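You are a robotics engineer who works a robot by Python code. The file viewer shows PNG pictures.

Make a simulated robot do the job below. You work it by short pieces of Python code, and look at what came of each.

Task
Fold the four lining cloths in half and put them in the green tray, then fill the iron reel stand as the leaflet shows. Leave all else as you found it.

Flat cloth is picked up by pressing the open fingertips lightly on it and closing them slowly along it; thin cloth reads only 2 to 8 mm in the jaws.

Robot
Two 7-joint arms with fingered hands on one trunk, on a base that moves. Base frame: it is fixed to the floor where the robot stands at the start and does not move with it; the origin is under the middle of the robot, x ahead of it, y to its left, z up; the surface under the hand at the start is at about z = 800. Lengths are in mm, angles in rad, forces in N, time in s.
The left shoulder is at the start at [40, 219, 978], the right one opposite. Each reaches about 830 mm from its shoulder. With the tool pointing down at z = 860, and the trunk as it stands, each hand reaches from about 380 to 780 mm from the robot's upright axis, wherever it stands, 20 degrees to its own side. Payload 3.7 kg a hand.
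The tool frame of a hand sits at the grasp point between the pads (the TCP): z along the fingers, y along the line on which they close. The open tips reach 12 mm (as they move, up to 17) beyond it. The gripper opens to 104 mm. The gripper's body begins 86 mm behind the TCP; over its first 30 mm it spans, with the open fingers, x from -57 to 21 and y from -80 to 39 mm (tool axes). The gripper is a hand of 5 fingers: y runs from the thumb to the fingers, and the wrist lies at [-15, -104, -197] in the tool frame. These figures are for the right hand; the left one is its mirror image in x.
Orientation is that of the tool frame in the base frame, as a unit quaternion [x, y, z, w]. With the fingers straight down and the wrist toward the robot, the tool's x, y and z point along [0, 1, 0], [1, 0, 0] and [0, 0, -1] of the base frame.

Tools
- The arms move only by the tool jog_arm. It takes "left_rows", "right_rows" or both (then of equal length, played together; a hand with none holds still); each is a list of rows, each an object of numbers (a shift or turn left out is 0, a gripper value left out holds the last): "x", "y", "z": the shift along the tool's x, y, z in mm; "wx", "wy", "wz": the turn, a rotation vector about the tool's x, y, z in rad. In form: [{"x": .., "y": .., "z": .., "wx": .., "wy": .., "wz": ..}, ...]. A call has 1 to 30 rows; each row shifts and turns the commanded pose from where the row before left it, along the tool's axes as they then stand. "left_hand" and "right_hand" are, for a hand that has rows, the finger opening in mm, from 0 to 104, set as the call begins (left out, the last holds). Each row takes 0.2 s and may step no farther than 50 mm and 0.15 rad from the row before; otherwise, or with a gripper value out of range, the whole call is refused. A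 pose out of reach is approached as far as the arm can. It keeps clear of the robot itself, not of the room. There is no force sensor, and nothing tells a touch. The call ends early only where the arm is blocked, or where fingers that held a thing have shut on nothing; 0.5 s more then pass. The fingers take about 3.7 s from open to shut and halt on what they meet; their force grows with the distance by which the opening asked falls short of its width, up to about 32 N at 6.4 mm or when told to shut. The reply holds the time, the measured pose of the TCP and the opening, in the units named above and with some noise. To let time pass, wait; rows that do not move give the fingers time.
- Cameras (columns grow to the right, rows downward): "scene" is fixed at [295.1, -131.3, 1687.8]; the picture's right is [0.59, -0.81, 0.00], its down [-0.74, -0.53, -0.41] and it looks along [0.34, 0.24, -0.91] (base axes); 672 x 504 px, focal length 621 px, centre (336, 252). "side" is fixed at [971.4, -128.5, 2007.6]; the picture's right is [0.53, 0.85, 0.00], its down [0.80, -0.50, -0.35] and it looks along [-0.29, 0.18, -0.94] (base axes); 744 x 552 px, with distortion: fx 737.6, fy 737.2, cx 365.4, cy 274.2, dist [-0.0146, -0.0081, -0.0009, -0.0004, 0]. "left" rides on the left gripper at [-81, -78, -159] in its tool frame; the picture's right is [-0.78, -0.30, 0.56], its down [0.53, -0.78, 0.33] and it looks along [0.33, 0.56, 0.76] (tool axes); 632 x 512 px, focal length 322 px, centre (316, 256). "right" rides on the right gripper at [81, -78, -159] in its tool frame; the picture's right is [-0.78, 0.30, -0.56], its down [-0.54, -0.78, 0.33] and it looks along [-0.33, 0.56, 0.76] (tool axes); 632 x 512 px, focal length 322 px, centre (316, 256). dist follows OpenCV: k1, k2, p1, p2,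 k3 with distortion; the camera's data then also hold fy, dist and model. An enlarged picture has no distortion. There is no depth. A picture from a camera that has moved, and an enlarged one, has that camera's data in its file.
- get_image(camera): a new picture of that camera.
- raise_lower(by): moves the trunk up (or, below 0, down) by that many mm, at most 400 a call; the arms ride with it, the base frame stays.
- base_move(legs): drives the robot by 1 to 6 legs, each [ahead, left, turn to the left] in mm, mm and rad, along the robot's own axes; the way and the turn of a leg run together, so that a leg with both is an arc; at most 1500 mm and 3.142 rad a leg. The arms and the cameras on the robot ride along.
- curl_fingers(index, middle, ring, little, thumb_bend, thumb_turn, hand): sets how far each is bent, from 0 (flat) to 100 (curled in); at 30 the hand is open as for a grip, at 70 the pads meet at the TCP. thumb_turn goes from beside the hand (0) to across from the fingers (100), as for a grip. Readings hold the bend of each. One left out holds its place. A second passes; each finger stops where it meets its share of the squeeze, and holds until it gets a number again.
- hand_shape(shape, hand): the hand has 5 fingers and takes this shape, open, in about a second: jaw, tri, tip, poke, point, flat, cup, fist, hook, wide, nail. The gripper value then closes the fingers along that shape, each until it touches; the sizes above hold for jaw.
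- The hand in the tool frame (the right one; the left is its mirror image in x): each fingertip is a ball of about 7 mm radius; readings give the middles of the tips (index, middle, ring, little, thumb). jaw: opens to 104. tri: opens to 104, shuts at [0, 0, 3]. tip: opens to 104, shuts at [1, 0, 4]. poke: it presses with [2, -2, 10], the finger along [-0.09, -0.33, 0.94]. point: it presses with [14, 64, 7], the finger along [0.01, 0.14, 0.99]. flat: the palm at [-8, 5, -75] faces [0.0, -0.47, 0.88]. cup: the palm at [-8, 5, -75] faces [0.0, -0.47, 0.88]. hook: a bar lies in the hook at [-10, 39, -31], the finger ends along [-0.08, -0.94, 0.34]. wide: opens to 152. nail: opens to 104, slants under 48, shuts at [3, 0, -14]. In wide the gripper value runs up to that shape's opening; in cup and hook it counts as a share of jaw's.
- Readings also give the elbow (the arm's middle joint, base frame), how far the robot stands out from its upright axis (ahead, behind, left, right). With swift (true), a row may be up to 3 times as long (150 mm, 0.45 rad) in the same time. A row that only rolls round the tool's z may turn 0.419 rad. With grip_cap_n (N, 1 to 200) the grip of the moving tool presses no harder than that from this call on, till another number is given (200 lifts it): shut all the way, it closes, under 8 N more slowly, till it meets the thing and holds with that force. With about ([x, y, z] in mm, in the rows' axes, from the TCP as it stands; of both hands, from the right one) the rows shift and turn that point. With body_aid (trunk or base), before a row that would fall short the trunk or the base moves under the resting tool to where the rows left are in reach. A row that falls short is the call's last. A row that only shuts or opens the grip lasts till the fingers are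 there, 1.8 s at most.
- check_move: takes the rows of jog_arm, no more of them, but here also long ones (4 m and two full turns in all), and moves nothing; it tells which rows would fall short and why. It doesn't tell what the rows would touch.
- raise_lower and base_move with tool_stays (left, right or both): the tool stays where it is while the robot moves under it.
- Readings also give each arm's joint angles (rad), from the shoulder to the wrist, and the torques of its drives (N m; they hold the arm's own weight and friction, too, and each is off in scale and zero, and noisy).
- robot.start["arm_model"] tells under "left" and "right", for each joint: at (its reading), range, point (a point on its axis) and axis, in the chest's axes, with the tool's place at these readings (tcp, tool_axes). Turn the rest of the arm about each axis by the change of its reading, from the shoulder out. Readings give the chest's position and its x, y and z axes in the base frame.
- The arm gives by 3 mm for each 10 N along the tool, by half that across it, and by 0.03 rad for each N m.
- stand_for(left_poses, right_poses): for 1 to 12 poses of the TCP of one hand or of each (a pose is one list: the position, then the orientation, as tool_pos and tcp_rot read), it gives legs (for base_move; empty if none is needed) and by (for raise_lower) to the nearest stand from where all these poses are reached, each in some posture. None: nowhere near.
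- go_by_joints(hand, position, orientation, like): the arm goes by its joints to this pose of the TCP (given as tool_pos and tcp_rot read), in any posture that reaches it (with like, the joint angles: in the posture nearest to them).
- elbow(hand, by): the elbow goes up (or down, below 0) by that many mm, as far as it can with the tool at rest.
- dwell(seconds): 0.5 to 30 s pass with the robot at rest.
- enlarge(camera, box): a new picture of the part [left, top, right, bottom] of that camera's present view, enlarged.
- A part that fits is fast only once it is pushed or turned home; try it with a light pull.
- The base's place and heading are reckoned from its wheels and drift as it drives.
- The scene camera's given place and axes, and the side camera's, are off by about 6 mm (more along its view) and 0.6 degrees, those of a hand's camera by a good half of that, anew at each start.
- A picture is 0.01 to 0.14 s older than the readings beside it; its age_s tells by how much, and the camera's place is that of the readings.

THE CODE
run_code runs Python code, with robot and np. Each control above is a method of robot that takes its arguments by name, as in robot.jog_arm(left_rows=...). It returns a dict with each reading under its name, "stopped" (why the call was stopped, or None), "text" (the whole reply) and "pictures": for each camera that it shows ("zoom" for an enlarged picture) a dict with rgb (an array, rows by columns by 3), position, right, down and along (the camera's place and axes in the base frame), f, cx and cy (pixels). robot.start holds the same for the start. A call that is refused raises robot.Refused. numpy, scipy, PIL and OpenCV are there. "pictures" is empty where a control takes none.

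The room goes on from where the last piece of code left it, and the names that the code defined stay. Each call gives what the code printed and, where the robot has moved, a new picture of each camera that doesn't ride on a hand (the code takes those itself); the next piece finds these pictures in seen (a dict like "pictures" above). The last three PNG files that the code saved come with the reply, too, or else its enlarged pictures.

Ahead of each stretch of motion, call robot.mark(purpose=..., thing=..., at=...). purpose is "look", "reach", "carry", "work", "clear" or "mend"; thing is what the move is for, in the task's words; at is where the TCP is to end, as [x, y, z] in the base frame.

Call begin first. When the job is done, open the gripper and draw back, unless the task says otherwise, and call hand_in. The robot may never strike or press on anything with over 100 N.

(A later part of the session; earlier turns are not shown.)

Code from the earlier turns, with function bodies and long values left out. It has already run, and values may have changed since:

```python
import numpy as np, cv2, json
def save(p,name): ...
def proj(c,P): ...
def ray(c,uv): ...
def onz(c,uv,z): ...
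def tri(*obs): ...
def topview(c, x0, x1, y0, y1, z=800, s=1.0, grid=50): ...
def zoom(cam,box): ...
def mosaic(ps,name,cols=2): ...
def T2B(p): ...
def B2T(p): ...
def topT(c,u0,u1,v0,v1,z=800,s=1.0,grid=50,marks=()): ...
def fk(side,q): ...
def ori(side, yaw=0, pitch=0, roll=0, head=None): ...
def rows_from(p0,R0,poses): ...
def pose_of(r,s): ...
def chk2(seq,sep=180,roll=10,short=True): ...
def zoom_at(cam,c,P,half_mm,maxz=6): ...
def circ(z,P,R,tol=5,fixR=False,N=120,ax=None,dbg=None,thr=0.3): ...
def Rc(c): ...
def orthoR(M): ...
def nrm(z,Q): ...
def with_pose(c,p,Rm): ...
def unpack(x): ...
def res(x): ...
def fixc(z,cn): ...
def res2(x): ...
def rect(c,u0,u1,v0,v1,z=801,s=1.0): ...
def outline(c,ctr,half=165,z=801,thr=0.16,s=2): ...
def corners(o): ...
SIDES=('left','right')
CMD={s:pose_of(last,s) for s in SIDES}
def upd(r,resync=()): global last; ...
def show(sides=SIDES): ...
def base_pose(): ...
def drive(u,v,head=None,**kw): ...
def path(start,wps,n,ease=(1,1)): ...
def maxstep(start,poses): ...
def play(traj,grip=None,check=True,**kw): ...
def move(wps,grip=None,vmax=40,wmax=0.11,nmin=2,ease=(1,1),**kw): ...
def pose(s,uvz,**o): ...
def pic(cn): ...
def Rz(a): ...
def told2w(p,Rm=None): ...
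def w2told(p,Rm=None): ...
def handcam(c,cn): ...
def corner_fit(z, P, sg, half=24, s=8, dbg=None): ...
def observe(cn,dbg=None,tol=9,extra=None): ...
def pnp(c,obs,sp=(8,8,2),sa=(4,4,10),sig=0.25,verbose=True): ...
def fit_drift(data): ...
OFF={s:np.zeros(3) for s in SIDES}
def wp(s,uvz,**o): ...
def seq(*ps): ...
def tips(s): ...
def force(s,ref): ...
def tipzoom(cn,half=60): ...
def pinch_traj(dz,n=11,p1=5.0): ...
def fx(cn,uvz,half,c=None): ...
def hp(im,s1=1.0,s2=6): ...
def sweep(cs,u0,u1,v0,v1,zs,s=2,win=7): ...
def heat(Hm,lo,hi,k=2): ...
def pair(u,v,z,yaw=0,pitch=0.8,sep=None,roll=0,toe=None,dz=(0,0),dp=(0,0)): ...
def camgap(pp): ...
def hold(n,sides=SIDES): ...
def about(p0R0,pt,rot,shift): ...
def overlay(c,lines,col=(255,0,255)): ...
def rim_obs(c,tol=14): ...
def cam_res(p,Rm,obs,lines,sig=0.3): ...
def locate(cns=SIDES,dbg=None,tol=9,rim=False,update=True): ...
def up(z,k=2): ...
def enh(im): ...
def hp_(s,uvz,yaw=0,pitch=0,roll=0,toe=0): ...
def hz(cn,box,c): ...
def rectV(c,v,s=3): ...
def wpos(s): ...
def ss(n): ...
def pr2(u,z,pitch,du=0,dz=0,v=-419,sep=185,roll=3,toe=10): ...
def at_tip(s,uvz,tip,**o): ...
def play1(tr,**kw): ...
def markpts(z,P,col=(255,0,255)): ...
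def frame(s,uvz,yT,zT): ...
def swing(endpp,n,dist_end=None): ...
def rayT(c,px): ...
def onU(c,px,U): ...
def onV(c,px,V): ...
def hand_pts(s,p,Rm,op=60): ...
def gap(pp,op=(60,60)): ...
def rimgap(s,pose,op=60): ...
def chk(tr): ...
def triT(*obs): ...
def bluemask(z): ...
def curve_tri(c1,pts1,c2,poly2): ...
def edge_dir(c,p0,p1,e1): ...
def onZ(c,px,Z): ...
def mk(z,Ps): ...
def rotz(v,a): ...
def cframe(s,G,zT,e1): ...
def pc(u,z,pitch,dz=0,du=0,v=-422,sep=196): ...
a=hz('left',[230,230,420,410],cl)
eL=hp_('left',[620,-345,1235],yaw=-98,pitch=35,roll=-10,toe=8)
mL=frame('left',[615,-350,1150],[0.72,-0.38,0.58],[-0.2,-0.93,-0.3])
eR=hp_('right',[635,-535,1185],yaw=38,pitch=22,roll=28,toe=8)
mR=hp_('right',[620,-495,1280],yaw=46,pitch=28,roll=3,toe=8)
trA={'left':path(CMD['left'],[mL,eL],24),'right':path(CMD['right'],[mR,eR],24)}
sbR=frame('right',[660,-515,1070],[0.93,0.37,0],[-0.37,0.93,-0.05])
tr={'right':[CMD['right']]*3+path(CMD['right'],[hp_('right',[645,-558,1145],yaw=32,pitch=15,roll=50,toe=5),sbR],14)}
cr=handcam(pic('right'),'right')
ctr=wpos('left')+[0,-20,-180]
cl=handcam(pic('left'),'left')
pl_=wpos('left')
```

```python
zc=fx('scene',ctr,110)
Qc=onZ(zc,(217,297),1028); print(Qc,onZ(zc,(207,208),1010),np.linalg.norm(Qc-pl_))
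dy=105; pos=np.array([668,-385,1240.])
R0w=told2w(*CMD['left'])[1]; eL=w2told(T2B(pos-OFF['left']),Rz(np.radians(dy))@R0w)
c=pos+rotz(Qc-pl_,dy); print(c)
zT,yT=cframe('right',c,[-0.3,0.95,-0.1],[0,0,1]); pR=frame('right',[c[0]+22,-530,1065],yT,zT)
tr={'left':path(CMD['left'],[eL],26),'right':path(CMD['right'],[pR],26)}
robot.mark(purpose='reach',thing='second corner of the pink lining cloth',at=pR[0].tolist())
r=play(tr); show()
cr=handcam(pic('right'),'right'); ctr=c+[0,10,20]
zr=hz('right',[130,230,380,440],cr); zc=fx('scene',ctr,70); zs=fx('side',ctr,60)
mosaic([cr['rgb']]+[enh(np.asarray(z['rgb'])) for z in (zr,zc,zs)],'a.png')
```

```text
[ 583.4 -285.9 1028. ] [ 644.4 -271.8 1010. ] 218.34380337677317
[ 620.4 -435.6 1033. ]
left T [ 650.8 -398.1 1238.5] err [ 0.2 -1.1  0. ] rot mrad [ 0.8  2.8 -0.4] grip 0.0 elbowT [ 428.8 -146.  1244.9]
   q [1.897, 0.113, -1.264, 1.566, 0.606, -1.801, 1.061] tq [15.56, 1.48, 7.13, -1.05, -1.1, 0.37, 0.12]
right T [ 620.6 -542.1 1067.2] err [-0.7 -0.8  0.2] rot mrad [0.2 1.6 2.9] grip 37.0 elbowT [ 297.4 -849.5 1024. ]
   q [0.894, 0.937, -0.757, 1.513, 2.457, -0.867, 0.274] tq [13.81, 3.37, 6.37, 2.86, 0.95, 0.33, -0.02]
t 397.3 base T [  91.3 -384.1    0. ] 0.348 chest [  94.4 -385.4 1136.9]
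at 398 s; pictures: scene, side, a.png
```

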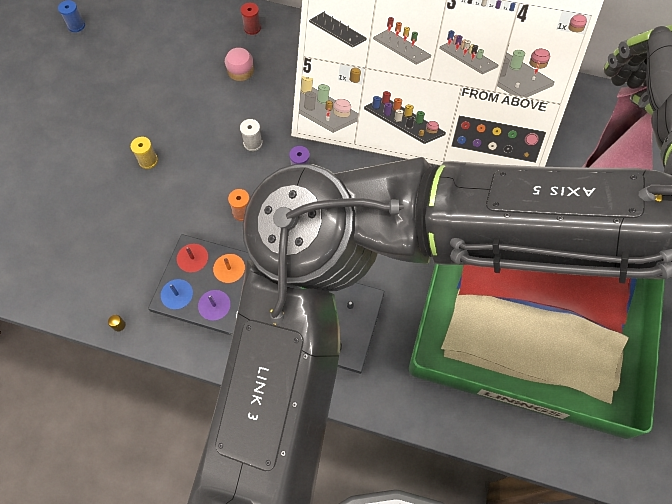

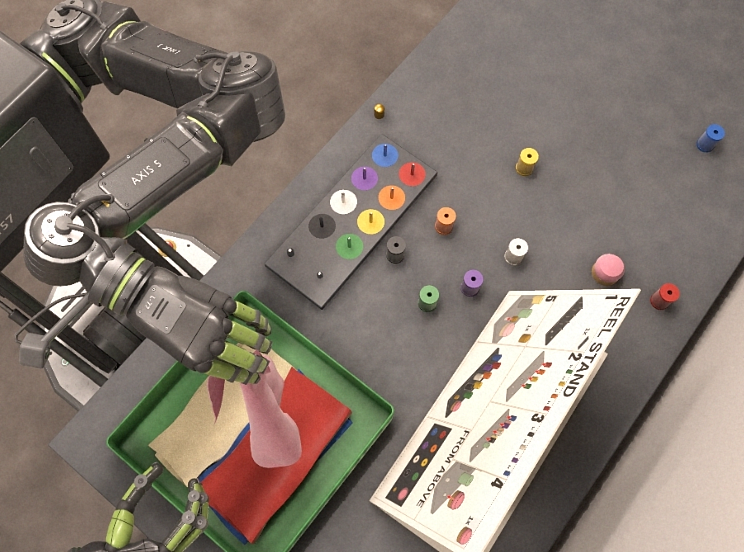

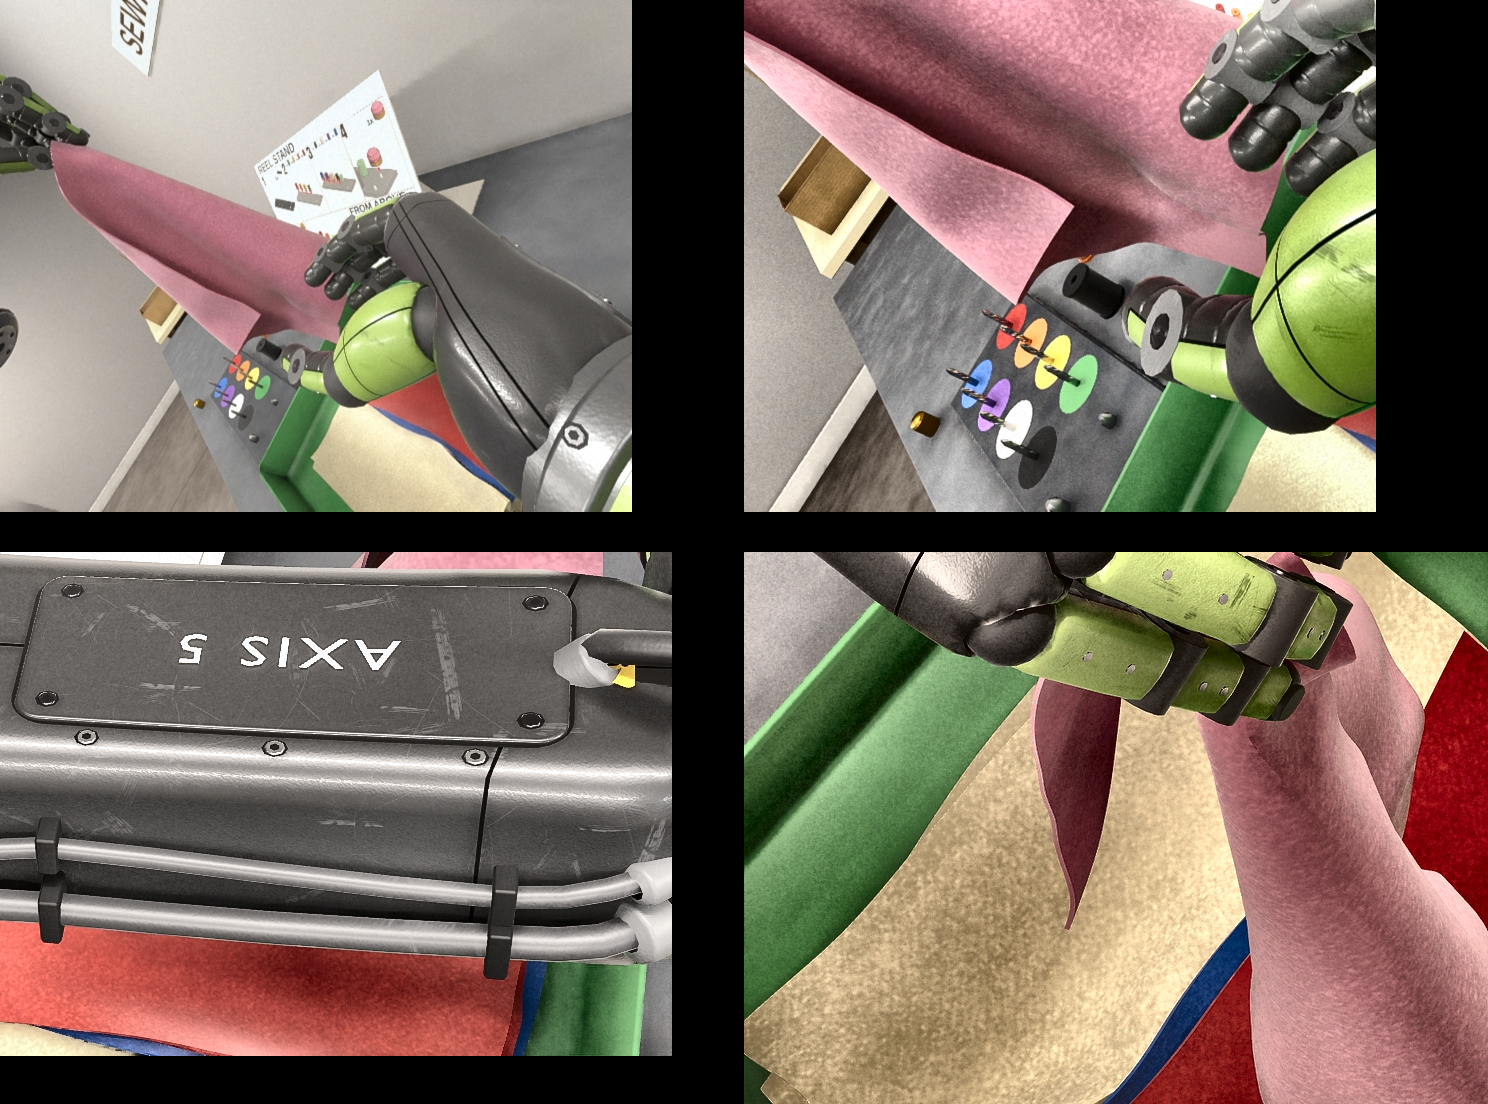

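```python
Qc,e=triT((zr,(330,205)),(zs,(323,377))); print(Qc,e)
E1=curve_tri(zr,[(300,190),(265,172),(225,155),(190,142),(150,120)],zs,[(323,377),(327,355),(318,325),(312,295),(306,262),(297,230),(291,190),(293,140)])
E2=curve_tri(zr,[(318,225),(305,250),(290,275),(278,298)],zs,[(323,377),(338,335),(352,290),(364,240),(373,190),(377,150)])
T=tips('right'); z1=fx('side',(T[4]+T[0])/2,35); mosaic([mk(z1,T)],'a.png',cols=1)
```

```text
[ 630.6 -452.1 1060.3] [1.1, 1.1]
(300, 190) [325. 367.] [ 630.9 -449.8 1070.6] [0.0, 0.0]
(265, 172) [324. 345.] [ 630.3 -445.9 1082.5] [0.0, 0.0]
(225, 155) [317. 321.] [ 628.6 -442.7 1095.6] [0.0, 0.0]
(190, 142) [313. 298.] [ 626.7 -439.3 1106.3] [0.0, 0.0]
(150, 120) [309. 276.] [ 626.3 -436.3 1119.6] [0.0, 0.0]
(318, 225) [336. 340.] [ 624.8 -443.1 1056.3] [0.0, 0.0]
(305, 250) [355. 276.] [ 616.1 -428.3 1049.5] [0.0, 0.0]
(290, 275) [369. 211.] [ 606.  -413.8 1043.6] [0.0, 0.0]
(278, 298) [376. 158.] [ 596.6 -402.2 1038.2] [0.0, 0.0]
at 398 s; pictures: a.png
```

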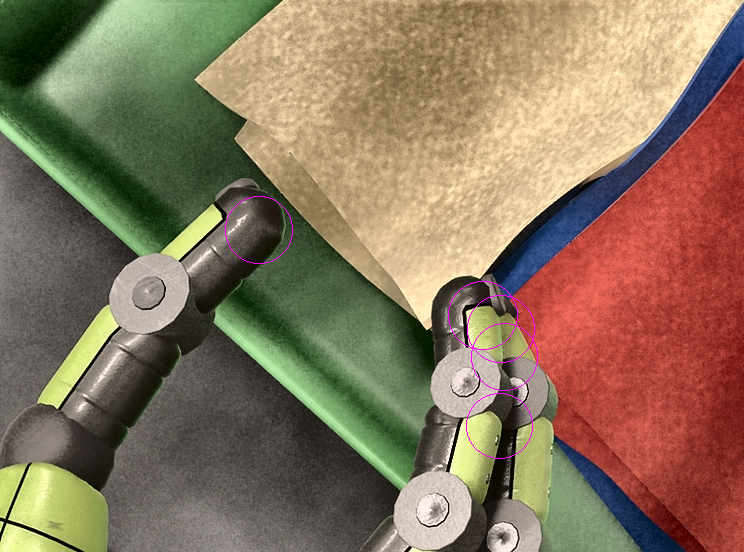

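```python
e1=np.array([-0.04,0.26,0.96]); e2=np.array([-0.48,0.80,-0.35])
Gp=Qc+29*e1+18*e2
zT,yT=cframe('right',Gp,[-0.33,0.90,-0.27],e1)
gR=frame('right',Gp,yT,zT); pR=frame('right',Gp-48*zT,yT,zT)
robot.mark(purpose='reach',thing='second corner of the pink lining cloth',at=gR[0].tolist())
r=move({'right':[pR,gR]},vmax=16,wmax=0.12,grip=31); show(['right'])
cr=handcam(pic('right'),'right')
mosaic([cr,hz('right',[215,230,405,410],cr),fx('side',Gp,45),pic('left')],'a.png')
```

```text
right T [ 602.  -441.2 1083.9] err [-0.2 -0.3  0.1] rot mrad [ 4.5  1.2 -0.5] grip 31.1 elbowT [ 337.4 -831.8 1058. ]
   q [1.15, 0.866, -1.005, 1.703, 2.115, -0.705, 0.66] tq [14.15, 0.8, 6.43, 2.13, 0.56, 0.86, 0.0]
t 400.0 base T [  91.3 -384.1    0. ] 0.348 chest [  94.6 -385.  1136.9]
at 400 s; pictures: scene, side, a.png
```

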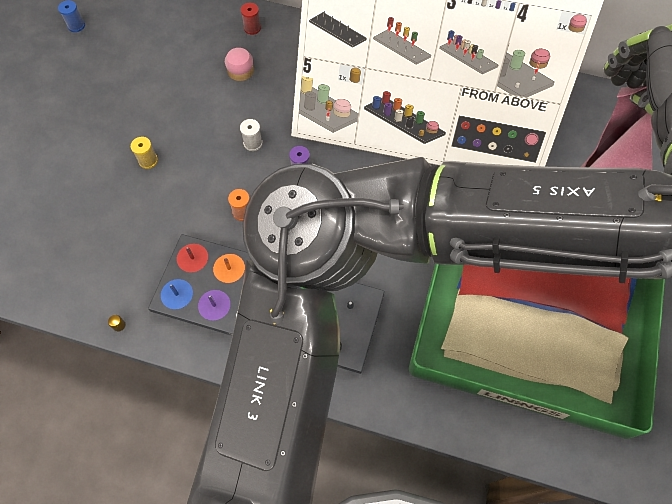

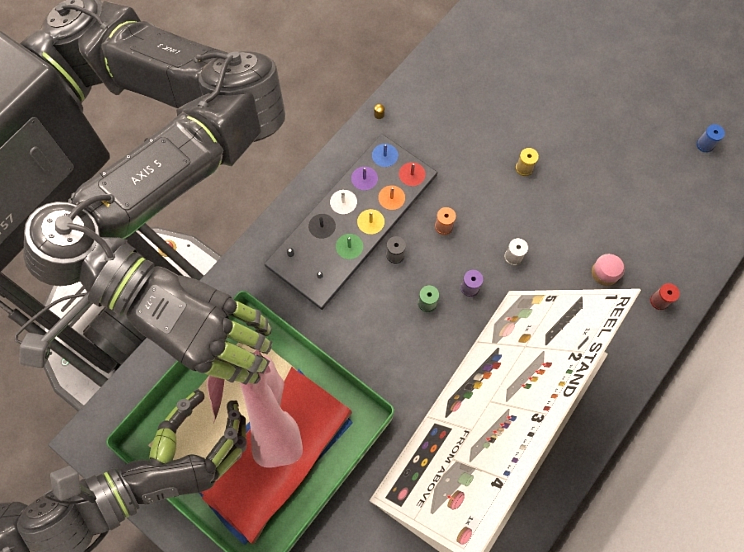

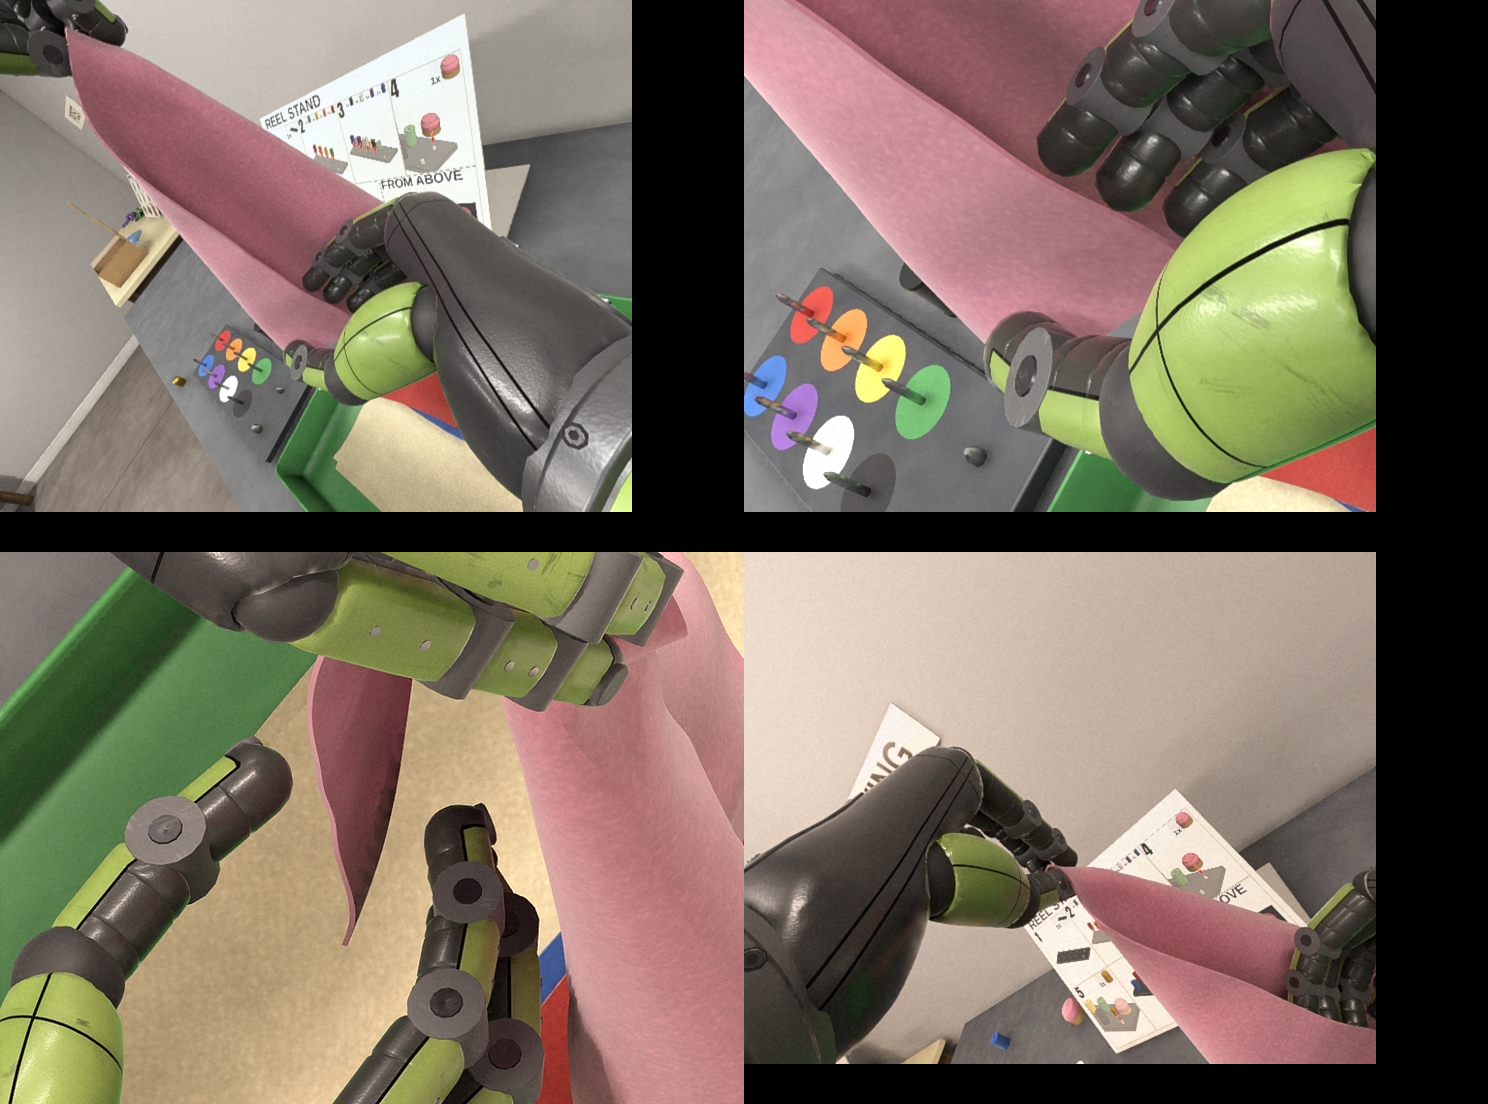

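```python
r=play({'right':[CMD['right']]*6},grip=0,grip_cap_n=8)
cr=handcam(pic('right'),'right'); a=hz('right',[215,230,405,410],cr)
print(wpos('left'),wpos('right'),np.linalg.norm(wpos('left')-wpos('right')))
def pc(u,z,pitch,dz=0,du=0,v=-422,sep=186): return pr2(u,z,pitch,du=du,dz=dz,v=v,sep=sep,roll=3,toe=12)
end=pc(512,1105,2)
tr=swing(end,22)
print([maxstep(CMD[s],tr[s]) for s in SIDES],chk(tr)); gs=[round(gap({s:tr[s][i] for s in SIDES},(0,0))) for i in range(22)]; print(gs)
W=[pc(500,1050,0),pc(640,940,10),pc(524,838,15)]; print(chk({s:tr[s][1::2]+[w[s] for w in W] for s in SIDES}),[rimgap(s,W[-1][s],24) for s in SIDES])
mosaic([a,fx('side',Gp,45)],'a.png')
```

```text
[ 668. -385. 1240.] [ 620.8 -430.2 1081.8] 171.11940626357966
[(np.float64(13.547894826309607), np.float64(0.03851695169811612)), (np.float64(9.471318096296201), np.float64(0.07317471546954211))] every row is in reach
left 
[106, 106, 104, 102, 100, 97, 95, 91, 88, 84, 80, 76, 71, 65, 60, 54, 47, 41, 36, 32, 29, 28]
every row is in reach
left  [np.float64(11.885050254644561), np.float64(11.885050254644451)]
at 404 s; pictures: scene, side, a.png
```

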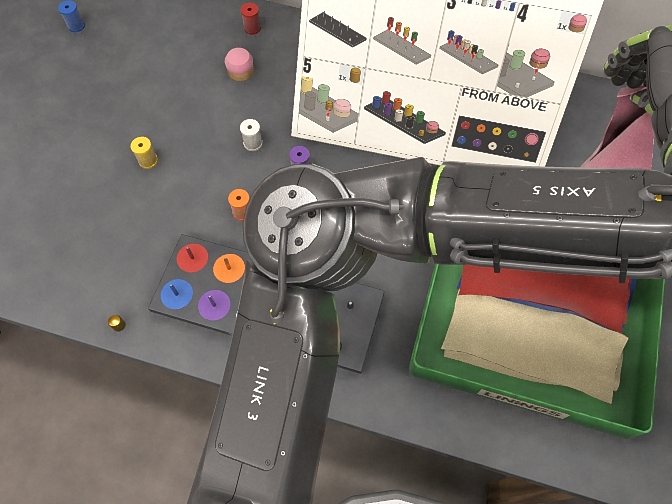

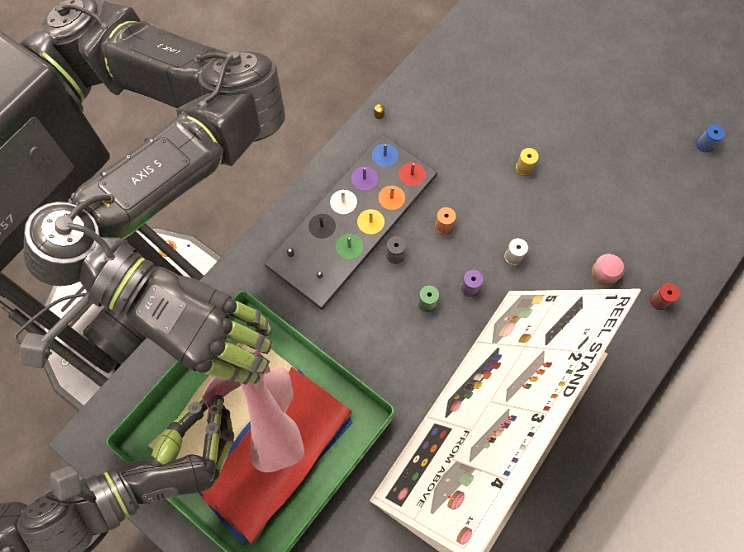

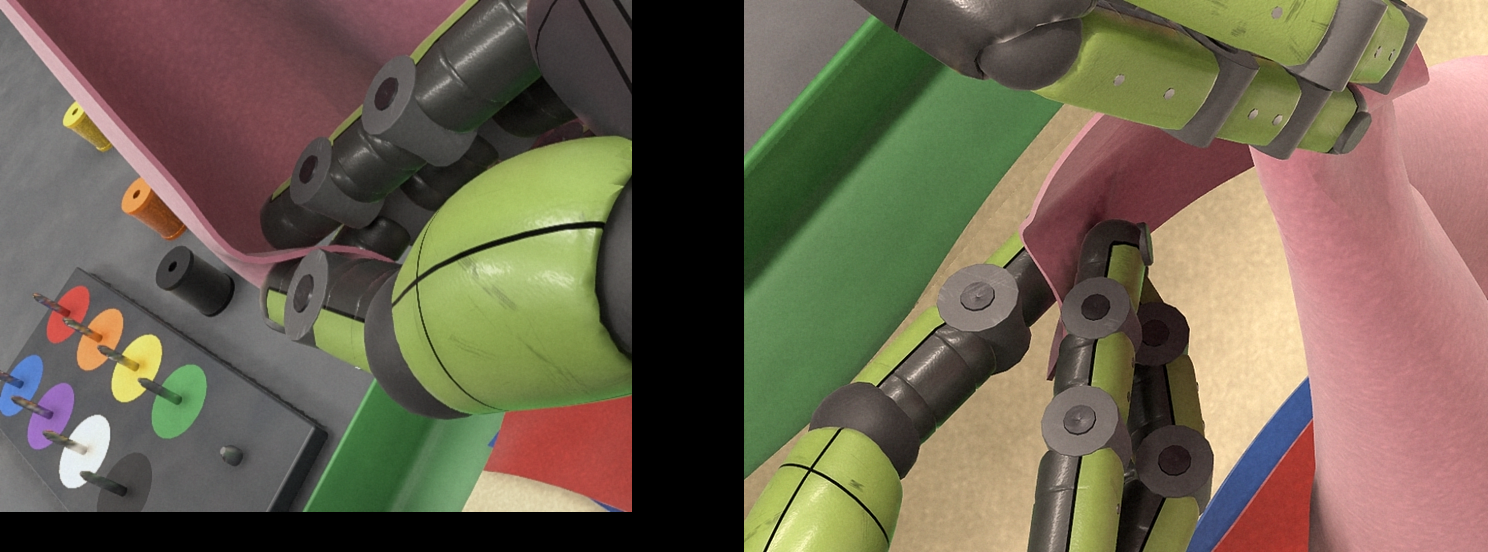

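```python
def pc(u,z,pitch,dz=0,du=0,v=-422,sep=184): return pr2(u,z,pitch,du=du,dz=dz,v=v,sep=sep,roll=3,toe=12)
end=pc(512,1112,2); tr=swing(end,20)
robot.mark(purpose='work',thing='spread the pink lining cloth',at=end['right'][0].tolist())
r=play(tr); show()
zc=fx('scene',[505,-420,880],115); zs=fx('side',[505,-420,880],110)
mosaic([pic('left'),pic('right'),zc,zs],'a.png')
```

```text
left T [ 495.9 -337.1 1111.6] err [-0.2  0.8  1.1] rot mrad [ 3.3  4.  -0.9] grip 0.0 elbowT [ 404.9  -15.4 1197. ]
   q [1.754, 0.539, -1.136, 2.126, 1.316, -1.737, 1.288] tq [13.08, 0.69, 6.55, -1.77, -0.83, 0.25, 0.13]
right T [ 490.5 -522.6 1114.5] err [-0.7 -0.7  0.5] rot mrad [-0.4 -1.8 -0.9] grip 0.0 elbowT [ 334.2 -838.  1206. ]
   q [1.869, 0.897, -1.225, 2.239, 1.45, -1.604, 1.178] tq [11.54, -2.87, 4.82, -1.5, -0.55, 0.34, 0.01]
t 409.0 base T [  91.3 -384.1    0. ] 0.348 chest [  93.6 -384.1 1136.7]
at 412 s; pictures: scene, side, a.png
```

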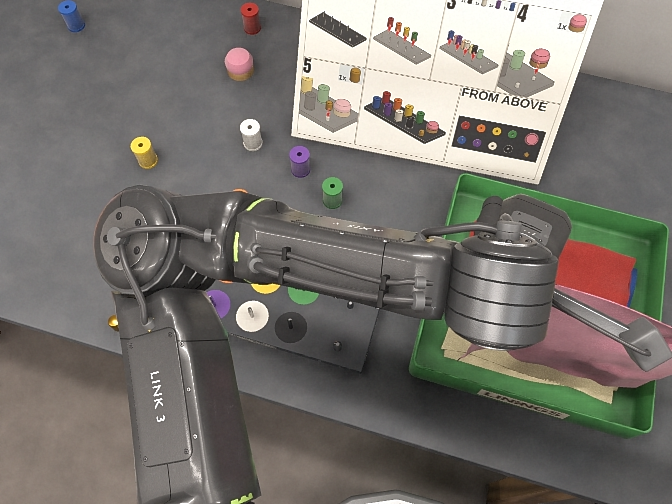

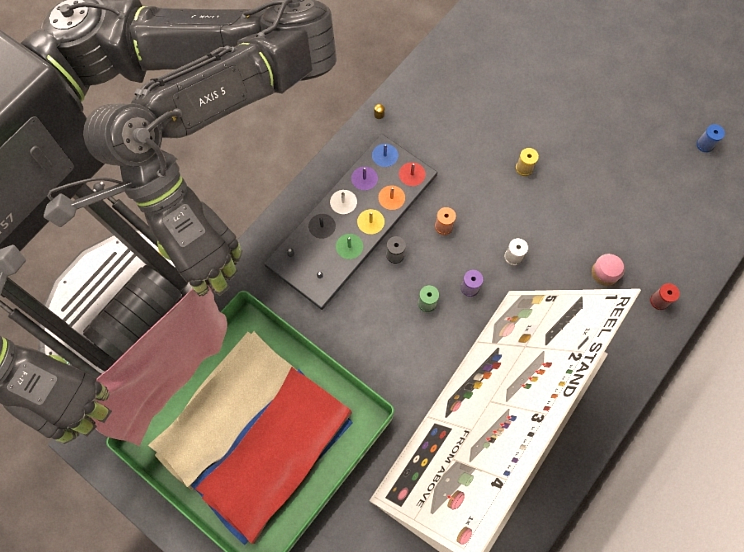

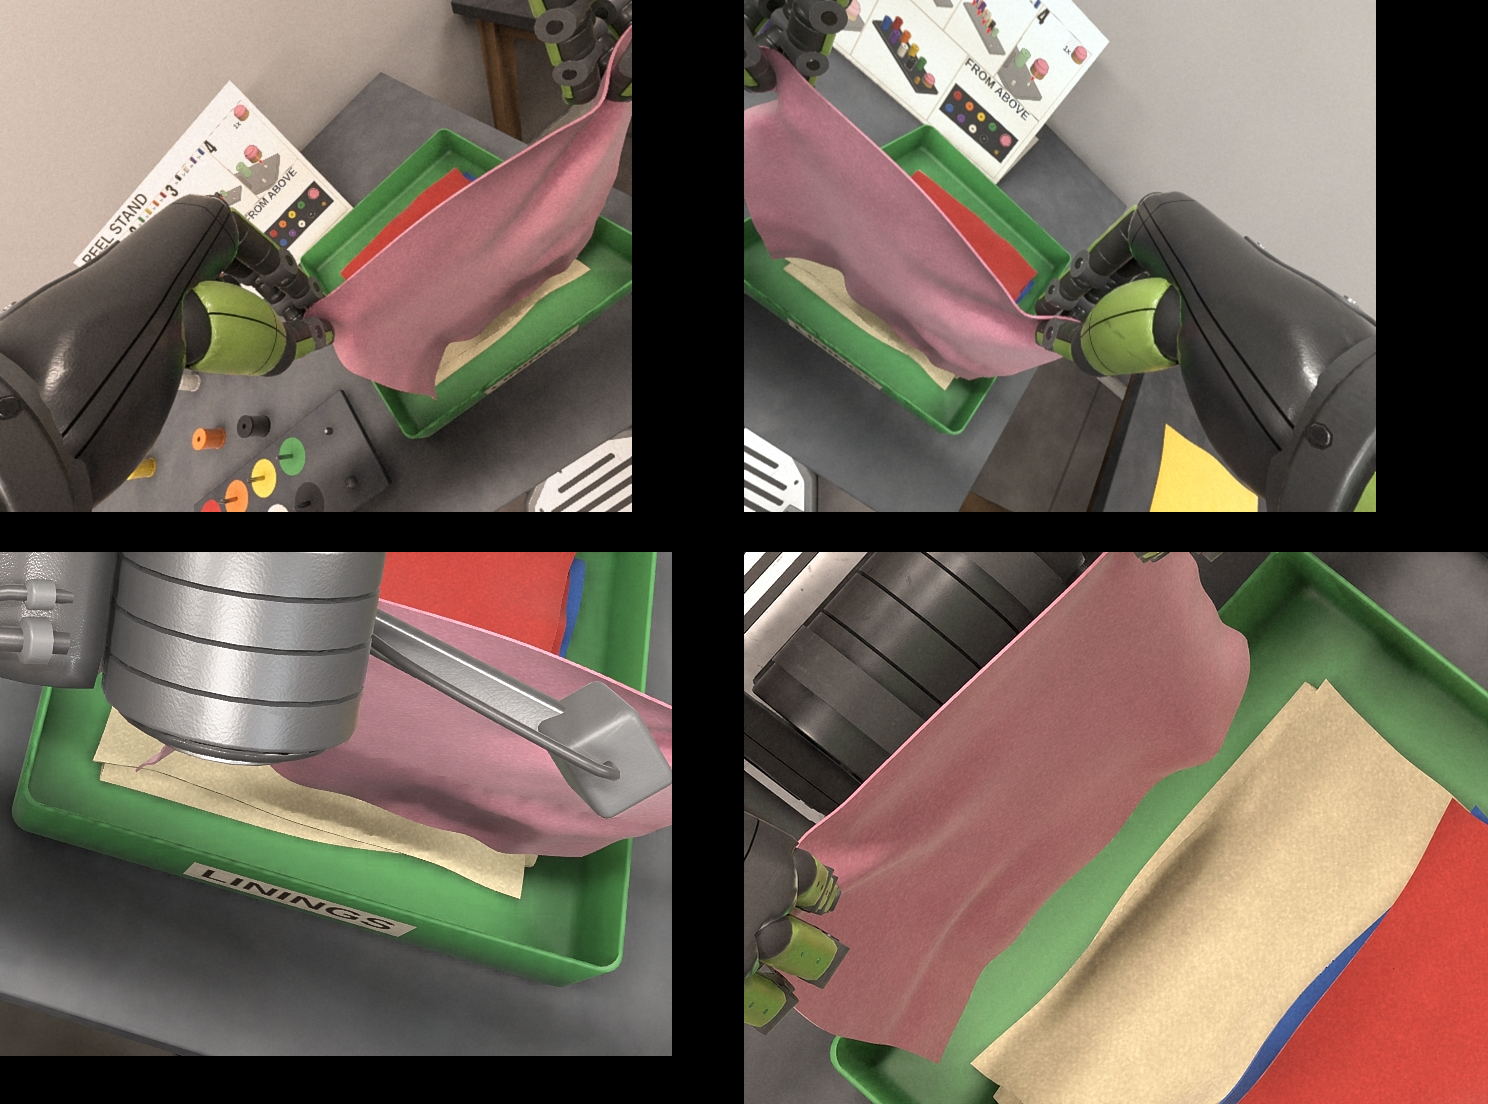

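```python
import inspect
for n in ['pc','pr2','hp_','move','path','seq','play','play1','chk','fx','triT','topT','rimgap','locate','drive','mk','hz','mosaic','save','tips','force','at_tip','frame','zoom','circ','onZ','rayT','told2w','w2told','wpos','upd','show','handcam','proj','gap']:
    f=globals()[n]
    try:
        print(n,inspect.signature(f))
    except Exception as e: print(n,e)
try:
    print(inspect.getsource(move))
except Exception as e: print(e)
show()
zc=fx('scene',(520,-422,930),170); zs=fx('side',(520,-422,900),170)
print(zc['rgb'].shape, zs['rgb'].shape)
save(enh(zc['rgb']),'a.png'); save(enh(zs['rgb']),'b.png')
```

```text
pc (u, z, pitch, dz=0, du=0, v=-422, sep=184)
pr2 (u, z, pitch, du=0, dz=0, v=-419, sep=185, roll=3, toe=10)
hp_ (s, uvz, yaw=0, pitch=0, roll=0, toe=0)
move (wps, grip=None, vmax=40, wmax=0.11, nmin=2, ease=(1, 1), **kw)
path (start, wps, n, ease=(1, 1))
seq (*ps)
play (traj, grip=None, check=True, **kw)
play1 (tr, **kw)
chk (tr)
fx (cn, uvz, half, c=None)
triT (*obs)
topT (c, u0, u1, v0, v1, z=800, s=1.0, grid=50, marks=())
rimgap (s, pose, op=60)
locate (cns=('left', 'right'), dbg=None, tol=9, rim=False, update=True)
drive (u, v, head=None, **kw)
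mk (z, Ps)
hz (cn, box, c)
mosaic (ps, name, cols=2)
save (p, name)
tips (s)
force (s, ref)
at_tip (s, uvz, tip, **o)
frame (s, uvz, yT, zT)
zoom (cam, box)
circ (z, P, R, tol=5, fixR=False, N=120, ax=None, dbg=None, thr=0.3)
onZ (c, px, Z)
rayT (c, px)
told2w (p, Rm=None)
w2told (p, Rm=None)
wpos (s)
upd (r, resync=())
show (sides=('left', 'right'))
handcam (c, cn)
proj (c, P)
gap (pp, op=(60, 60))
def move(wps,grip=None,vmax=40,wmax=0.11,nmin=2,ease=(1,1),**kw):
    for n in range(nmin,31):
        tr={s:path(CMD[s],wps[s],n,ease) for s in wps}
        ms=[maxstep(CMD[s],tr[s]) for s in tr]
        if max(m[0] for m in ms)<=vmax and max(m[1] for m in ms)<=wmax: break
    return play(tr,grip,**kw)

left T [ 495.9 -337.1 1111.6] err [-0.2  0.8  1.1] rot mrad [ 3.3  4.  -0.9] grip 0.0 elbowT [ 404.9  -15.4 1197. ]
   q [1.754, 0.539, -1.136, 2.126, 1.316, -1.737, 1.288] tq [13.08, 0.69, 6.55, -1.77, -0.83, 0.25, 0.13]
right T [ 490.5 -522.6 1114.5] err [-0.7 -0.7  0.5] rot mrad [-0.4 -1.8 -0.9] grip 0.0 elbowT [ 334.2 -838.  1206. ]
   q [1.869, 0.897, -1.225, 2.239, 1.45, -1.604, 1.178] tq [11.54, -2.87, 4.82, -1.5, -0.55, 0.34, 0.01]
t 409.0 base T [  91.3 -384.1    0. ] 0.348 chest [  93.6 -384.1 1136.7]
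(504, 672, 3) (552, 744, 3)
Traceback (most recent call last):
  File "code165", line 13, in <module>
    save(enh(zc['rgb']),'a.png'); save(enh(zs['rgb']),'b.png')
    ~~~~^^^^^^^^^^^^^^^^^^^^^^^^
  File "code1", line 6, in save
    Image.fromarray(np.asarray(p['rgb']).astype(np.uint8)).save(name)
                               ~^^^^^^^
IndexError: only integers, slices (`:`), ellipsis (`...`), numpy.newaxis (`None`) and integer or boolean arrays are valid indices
at 414 s; pictures: 1249_zoom.png, 1250_zoom.png
```

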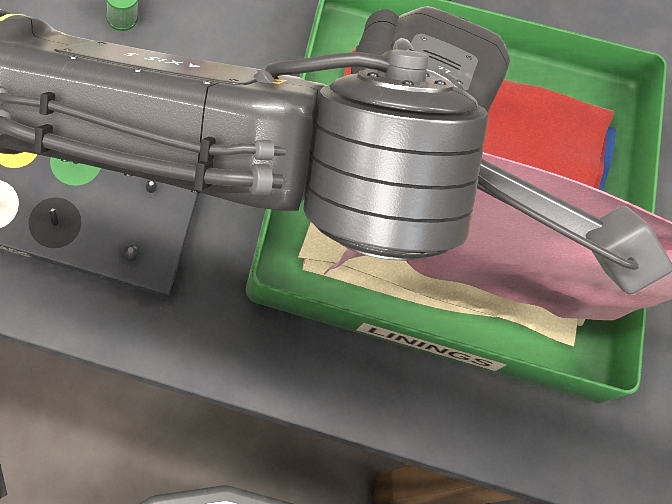

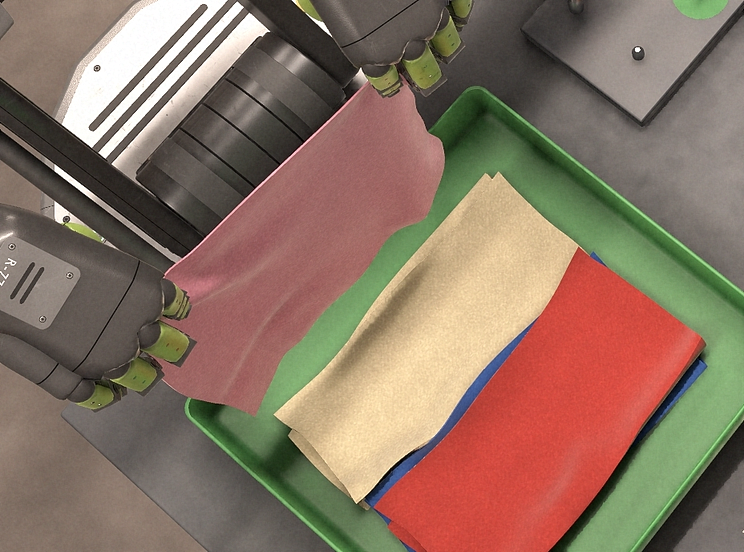

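```python
print(triT((zc,(578,303)),(zs,(258,415))))
```

```text
(array([ 519.9, -535. ,  866.8]), [12.8, 12.8])
at 414 s; pictures: none, as the robot has not moved
```

```python
cl=handcam(pic('left'),'left'); cr=handcam(pic('right'),'right')
zc=fx('scene',(500,-440,900),130); zs=fx('side',(500,-440,900),130)
mosaic([enh(cl['rgb']),enh(cr['rgb']),enh(zc['rgb']),enh(zs['rgb'])],'a.png')
```

```text
at 414 s; pictures: a.png
```

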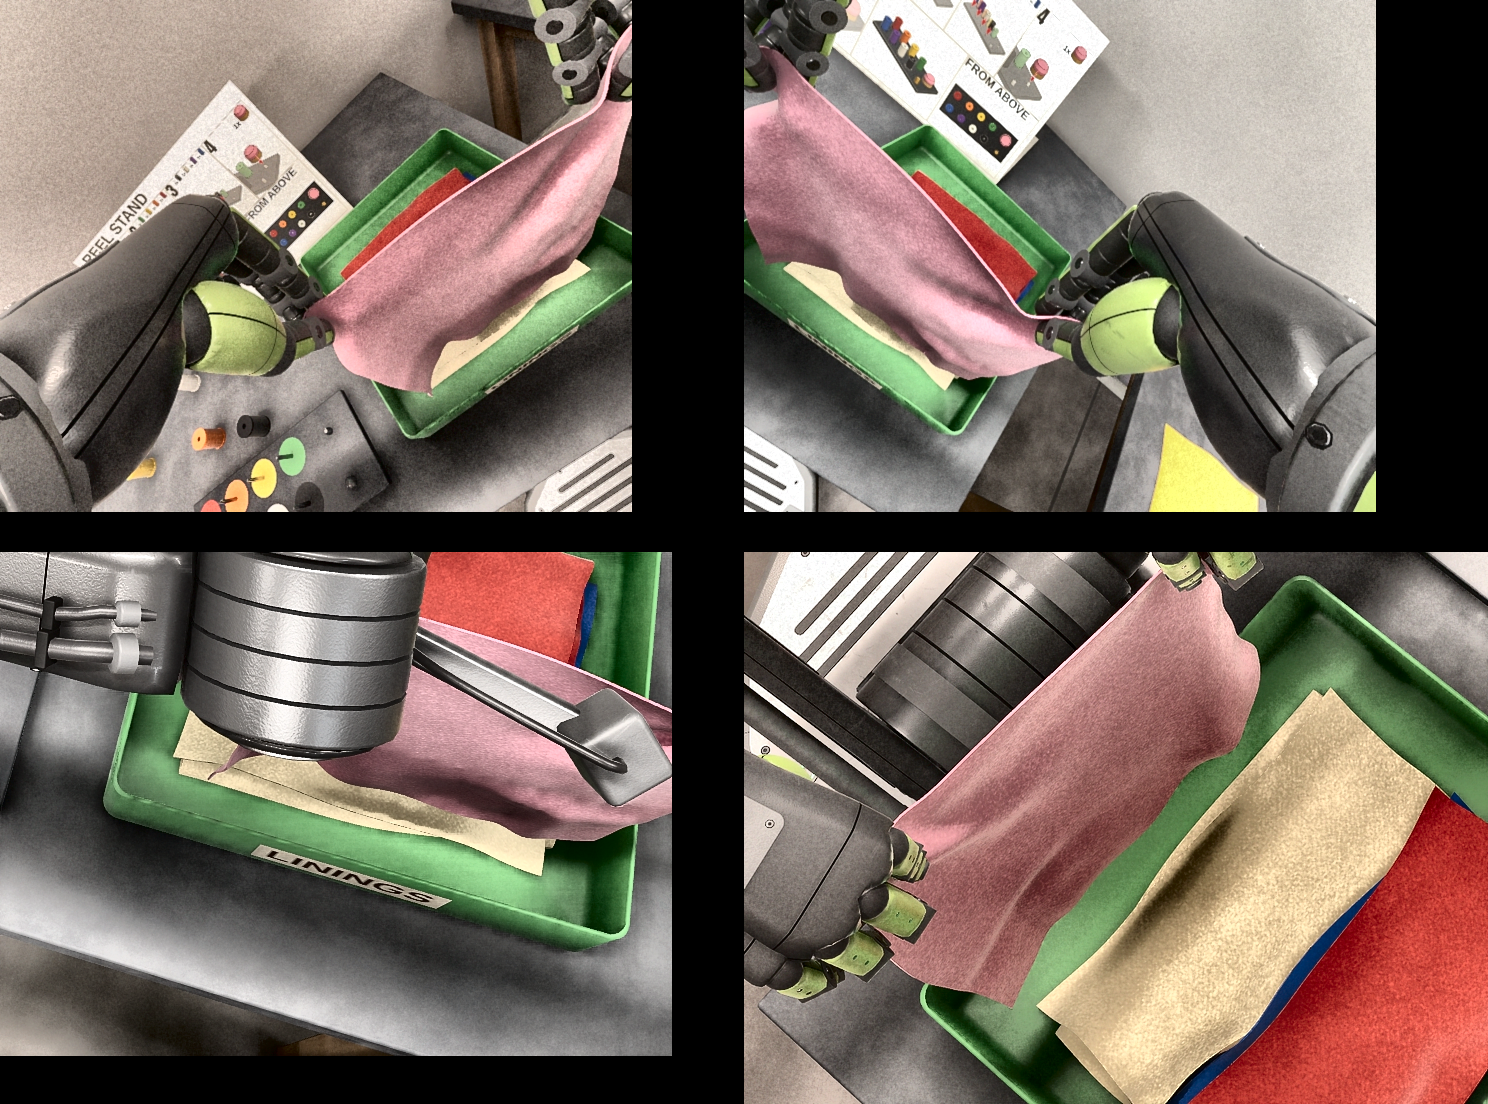

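```python
print(triT((zc,(208,227)),(cl,(434,398))))
pts=[(273,455),(298,402),(345,343),(400,280),(440,226),(478,204)]
curve_tri(zs,pts,cl,[(434,398),(432,375),(440,350),(470,335),(510,308),(545,277),(575,260),(600,232)])
print()
curve_tri(zs,pts,cr,[(5,245),(20,262),(50,255),(90,270),(110,300),(150,330),(185,362),(215,378),(260,374)])
for p in pts: print(p,onZ(zs,p,880).round())
z1=fx('right',(500,-520,880),70,cr); z2=fx('left',(500,-320,880),70,cl)
mosaic([enh(z2['rgb']),enh(z1['rgb'])],'a.png')
```

```text
(array([ 482.1, -315.1,  885.3]), [0.2, 0.2])
(273, 455) [592. 241.] [ 515.1 -546.6  867.3] [0.1, 0.1]
(298, 402) [574. 260.] [ 508.4 -516.9  875.8] [0.2, 0.2]
(345, 343) [541. 281.] [ 509.7 -477.4  887. ] [0.0, 0.0]
(400, 280) [507. 310.] [ 508.1 -433.2  883. ] [0.1, 0.1]
(440, 226) [478. 329.] [ 507.7 -397.6  892.6] [0.1, 0.1]
(478, 204) [459. 341.] [ 512.9 -374.5  883.8] [0.1, 0.1]

(273, 455) [227. 377.] [ 518.2 -545.9  877.6] [0.1, 0.1]
(298, 402) [200. 370.] [ 507.5 -517.   873. ] [0.3, 0.3]
(345, 343) [172. 350.] [ 505.8 -477.6  874.9] [0.1, 0.1]
(400, 280) [141. 323.] [ 507.  -433.3  879.8] [0.1, 0.1]
(440, 226) [112. 301.] [ 505.3 -397.3  885.1] [0.1, 0.1]
(478, 204) [ 99. 283.] [ 512.4 -374.3  882.4] [0.2, 0.2]
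(273, 455) [ 519. -546.  880.]
(298, 402) [ 510. -517.  880.]
(345, 343) [ 507. -478.  880.]
(400, 280) [ 507. -433.  880.]
(440, 226) [ 504. -397.  880.]
(478, 204) [ 512. -374.  880.]
at 414 s; pictures: a.png
```

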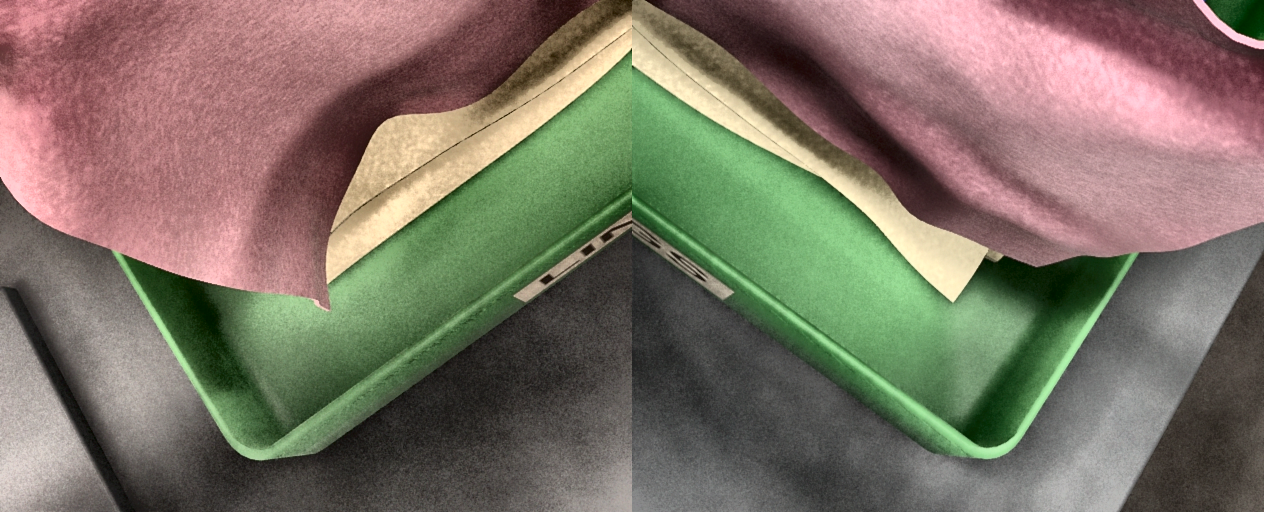

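```python
wp=[pc(509,1085,2),pc(508,1060,3),pc(519,1044,4),pc(541,1030,5),pc(566,1013,7),pc(598,987,9),pc(628,955,11),pc(641,934,12)]
print(gap(wp[-1]),[rimgap(s,wp[-1][s],10) for s in SIDES])
robot.mark(purpose='work',thing='pink lining cloth',at=[float(x) for x in wp[-1]['right'][0]])
r=move(seq(*wp),vmax=15); show()
zs=fx('side',(580,-425,830),190); zc=fx('scene',(580,-425,830),190)
cl=handcam(pic('left'),'left'); cr=handcam(pic('right'),'right')
mosaic([enh(cl['rgb']),enh(cr['rgb']),enh(zc['rgb']),enh(zs['rgb'])],'a.png')
topT(zs,450,790,-590,-250,810,2.2,50).save('b.png')
```

```text
26.358250278463743 [np.float64(77.987214416209), np.float64(76.1641953313431)]
left T [ 624.5 -341.   932.5] err [-0.5  0.4 -0. ] rot mrad [-1.   5.1  1.2] grip 0.0 elbowT [ 404.1   -9.  1088.1]
   q [1.386, 0.569, -1.457, 1.939, 0.644, -1.271, 1.213] tq [15.77, 0.68, 8.23, 0.94, -0.86, 0.18, 0.06]
right T [ 619.9 -525.9  936.4] err [-0.3 -0.6  0.4] rot mrad [2.3 5.  3.3] grip 0.0 elbowT [ 349.9 -833.  1110. ]
   q [1.44, 0.878, -1.511, 2.056, 0.714, -1.138, 1.168] tq [12.89, 0.49, 6.36, 1.37, -0.73, 0.28, -0.04]
t 419.0 base T [  91.3 -384.1    0. ] 0.348 chest [  94.5 -383.8 1136.3]
at 419 s; pictures: scene, side, a.png, b.png
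```

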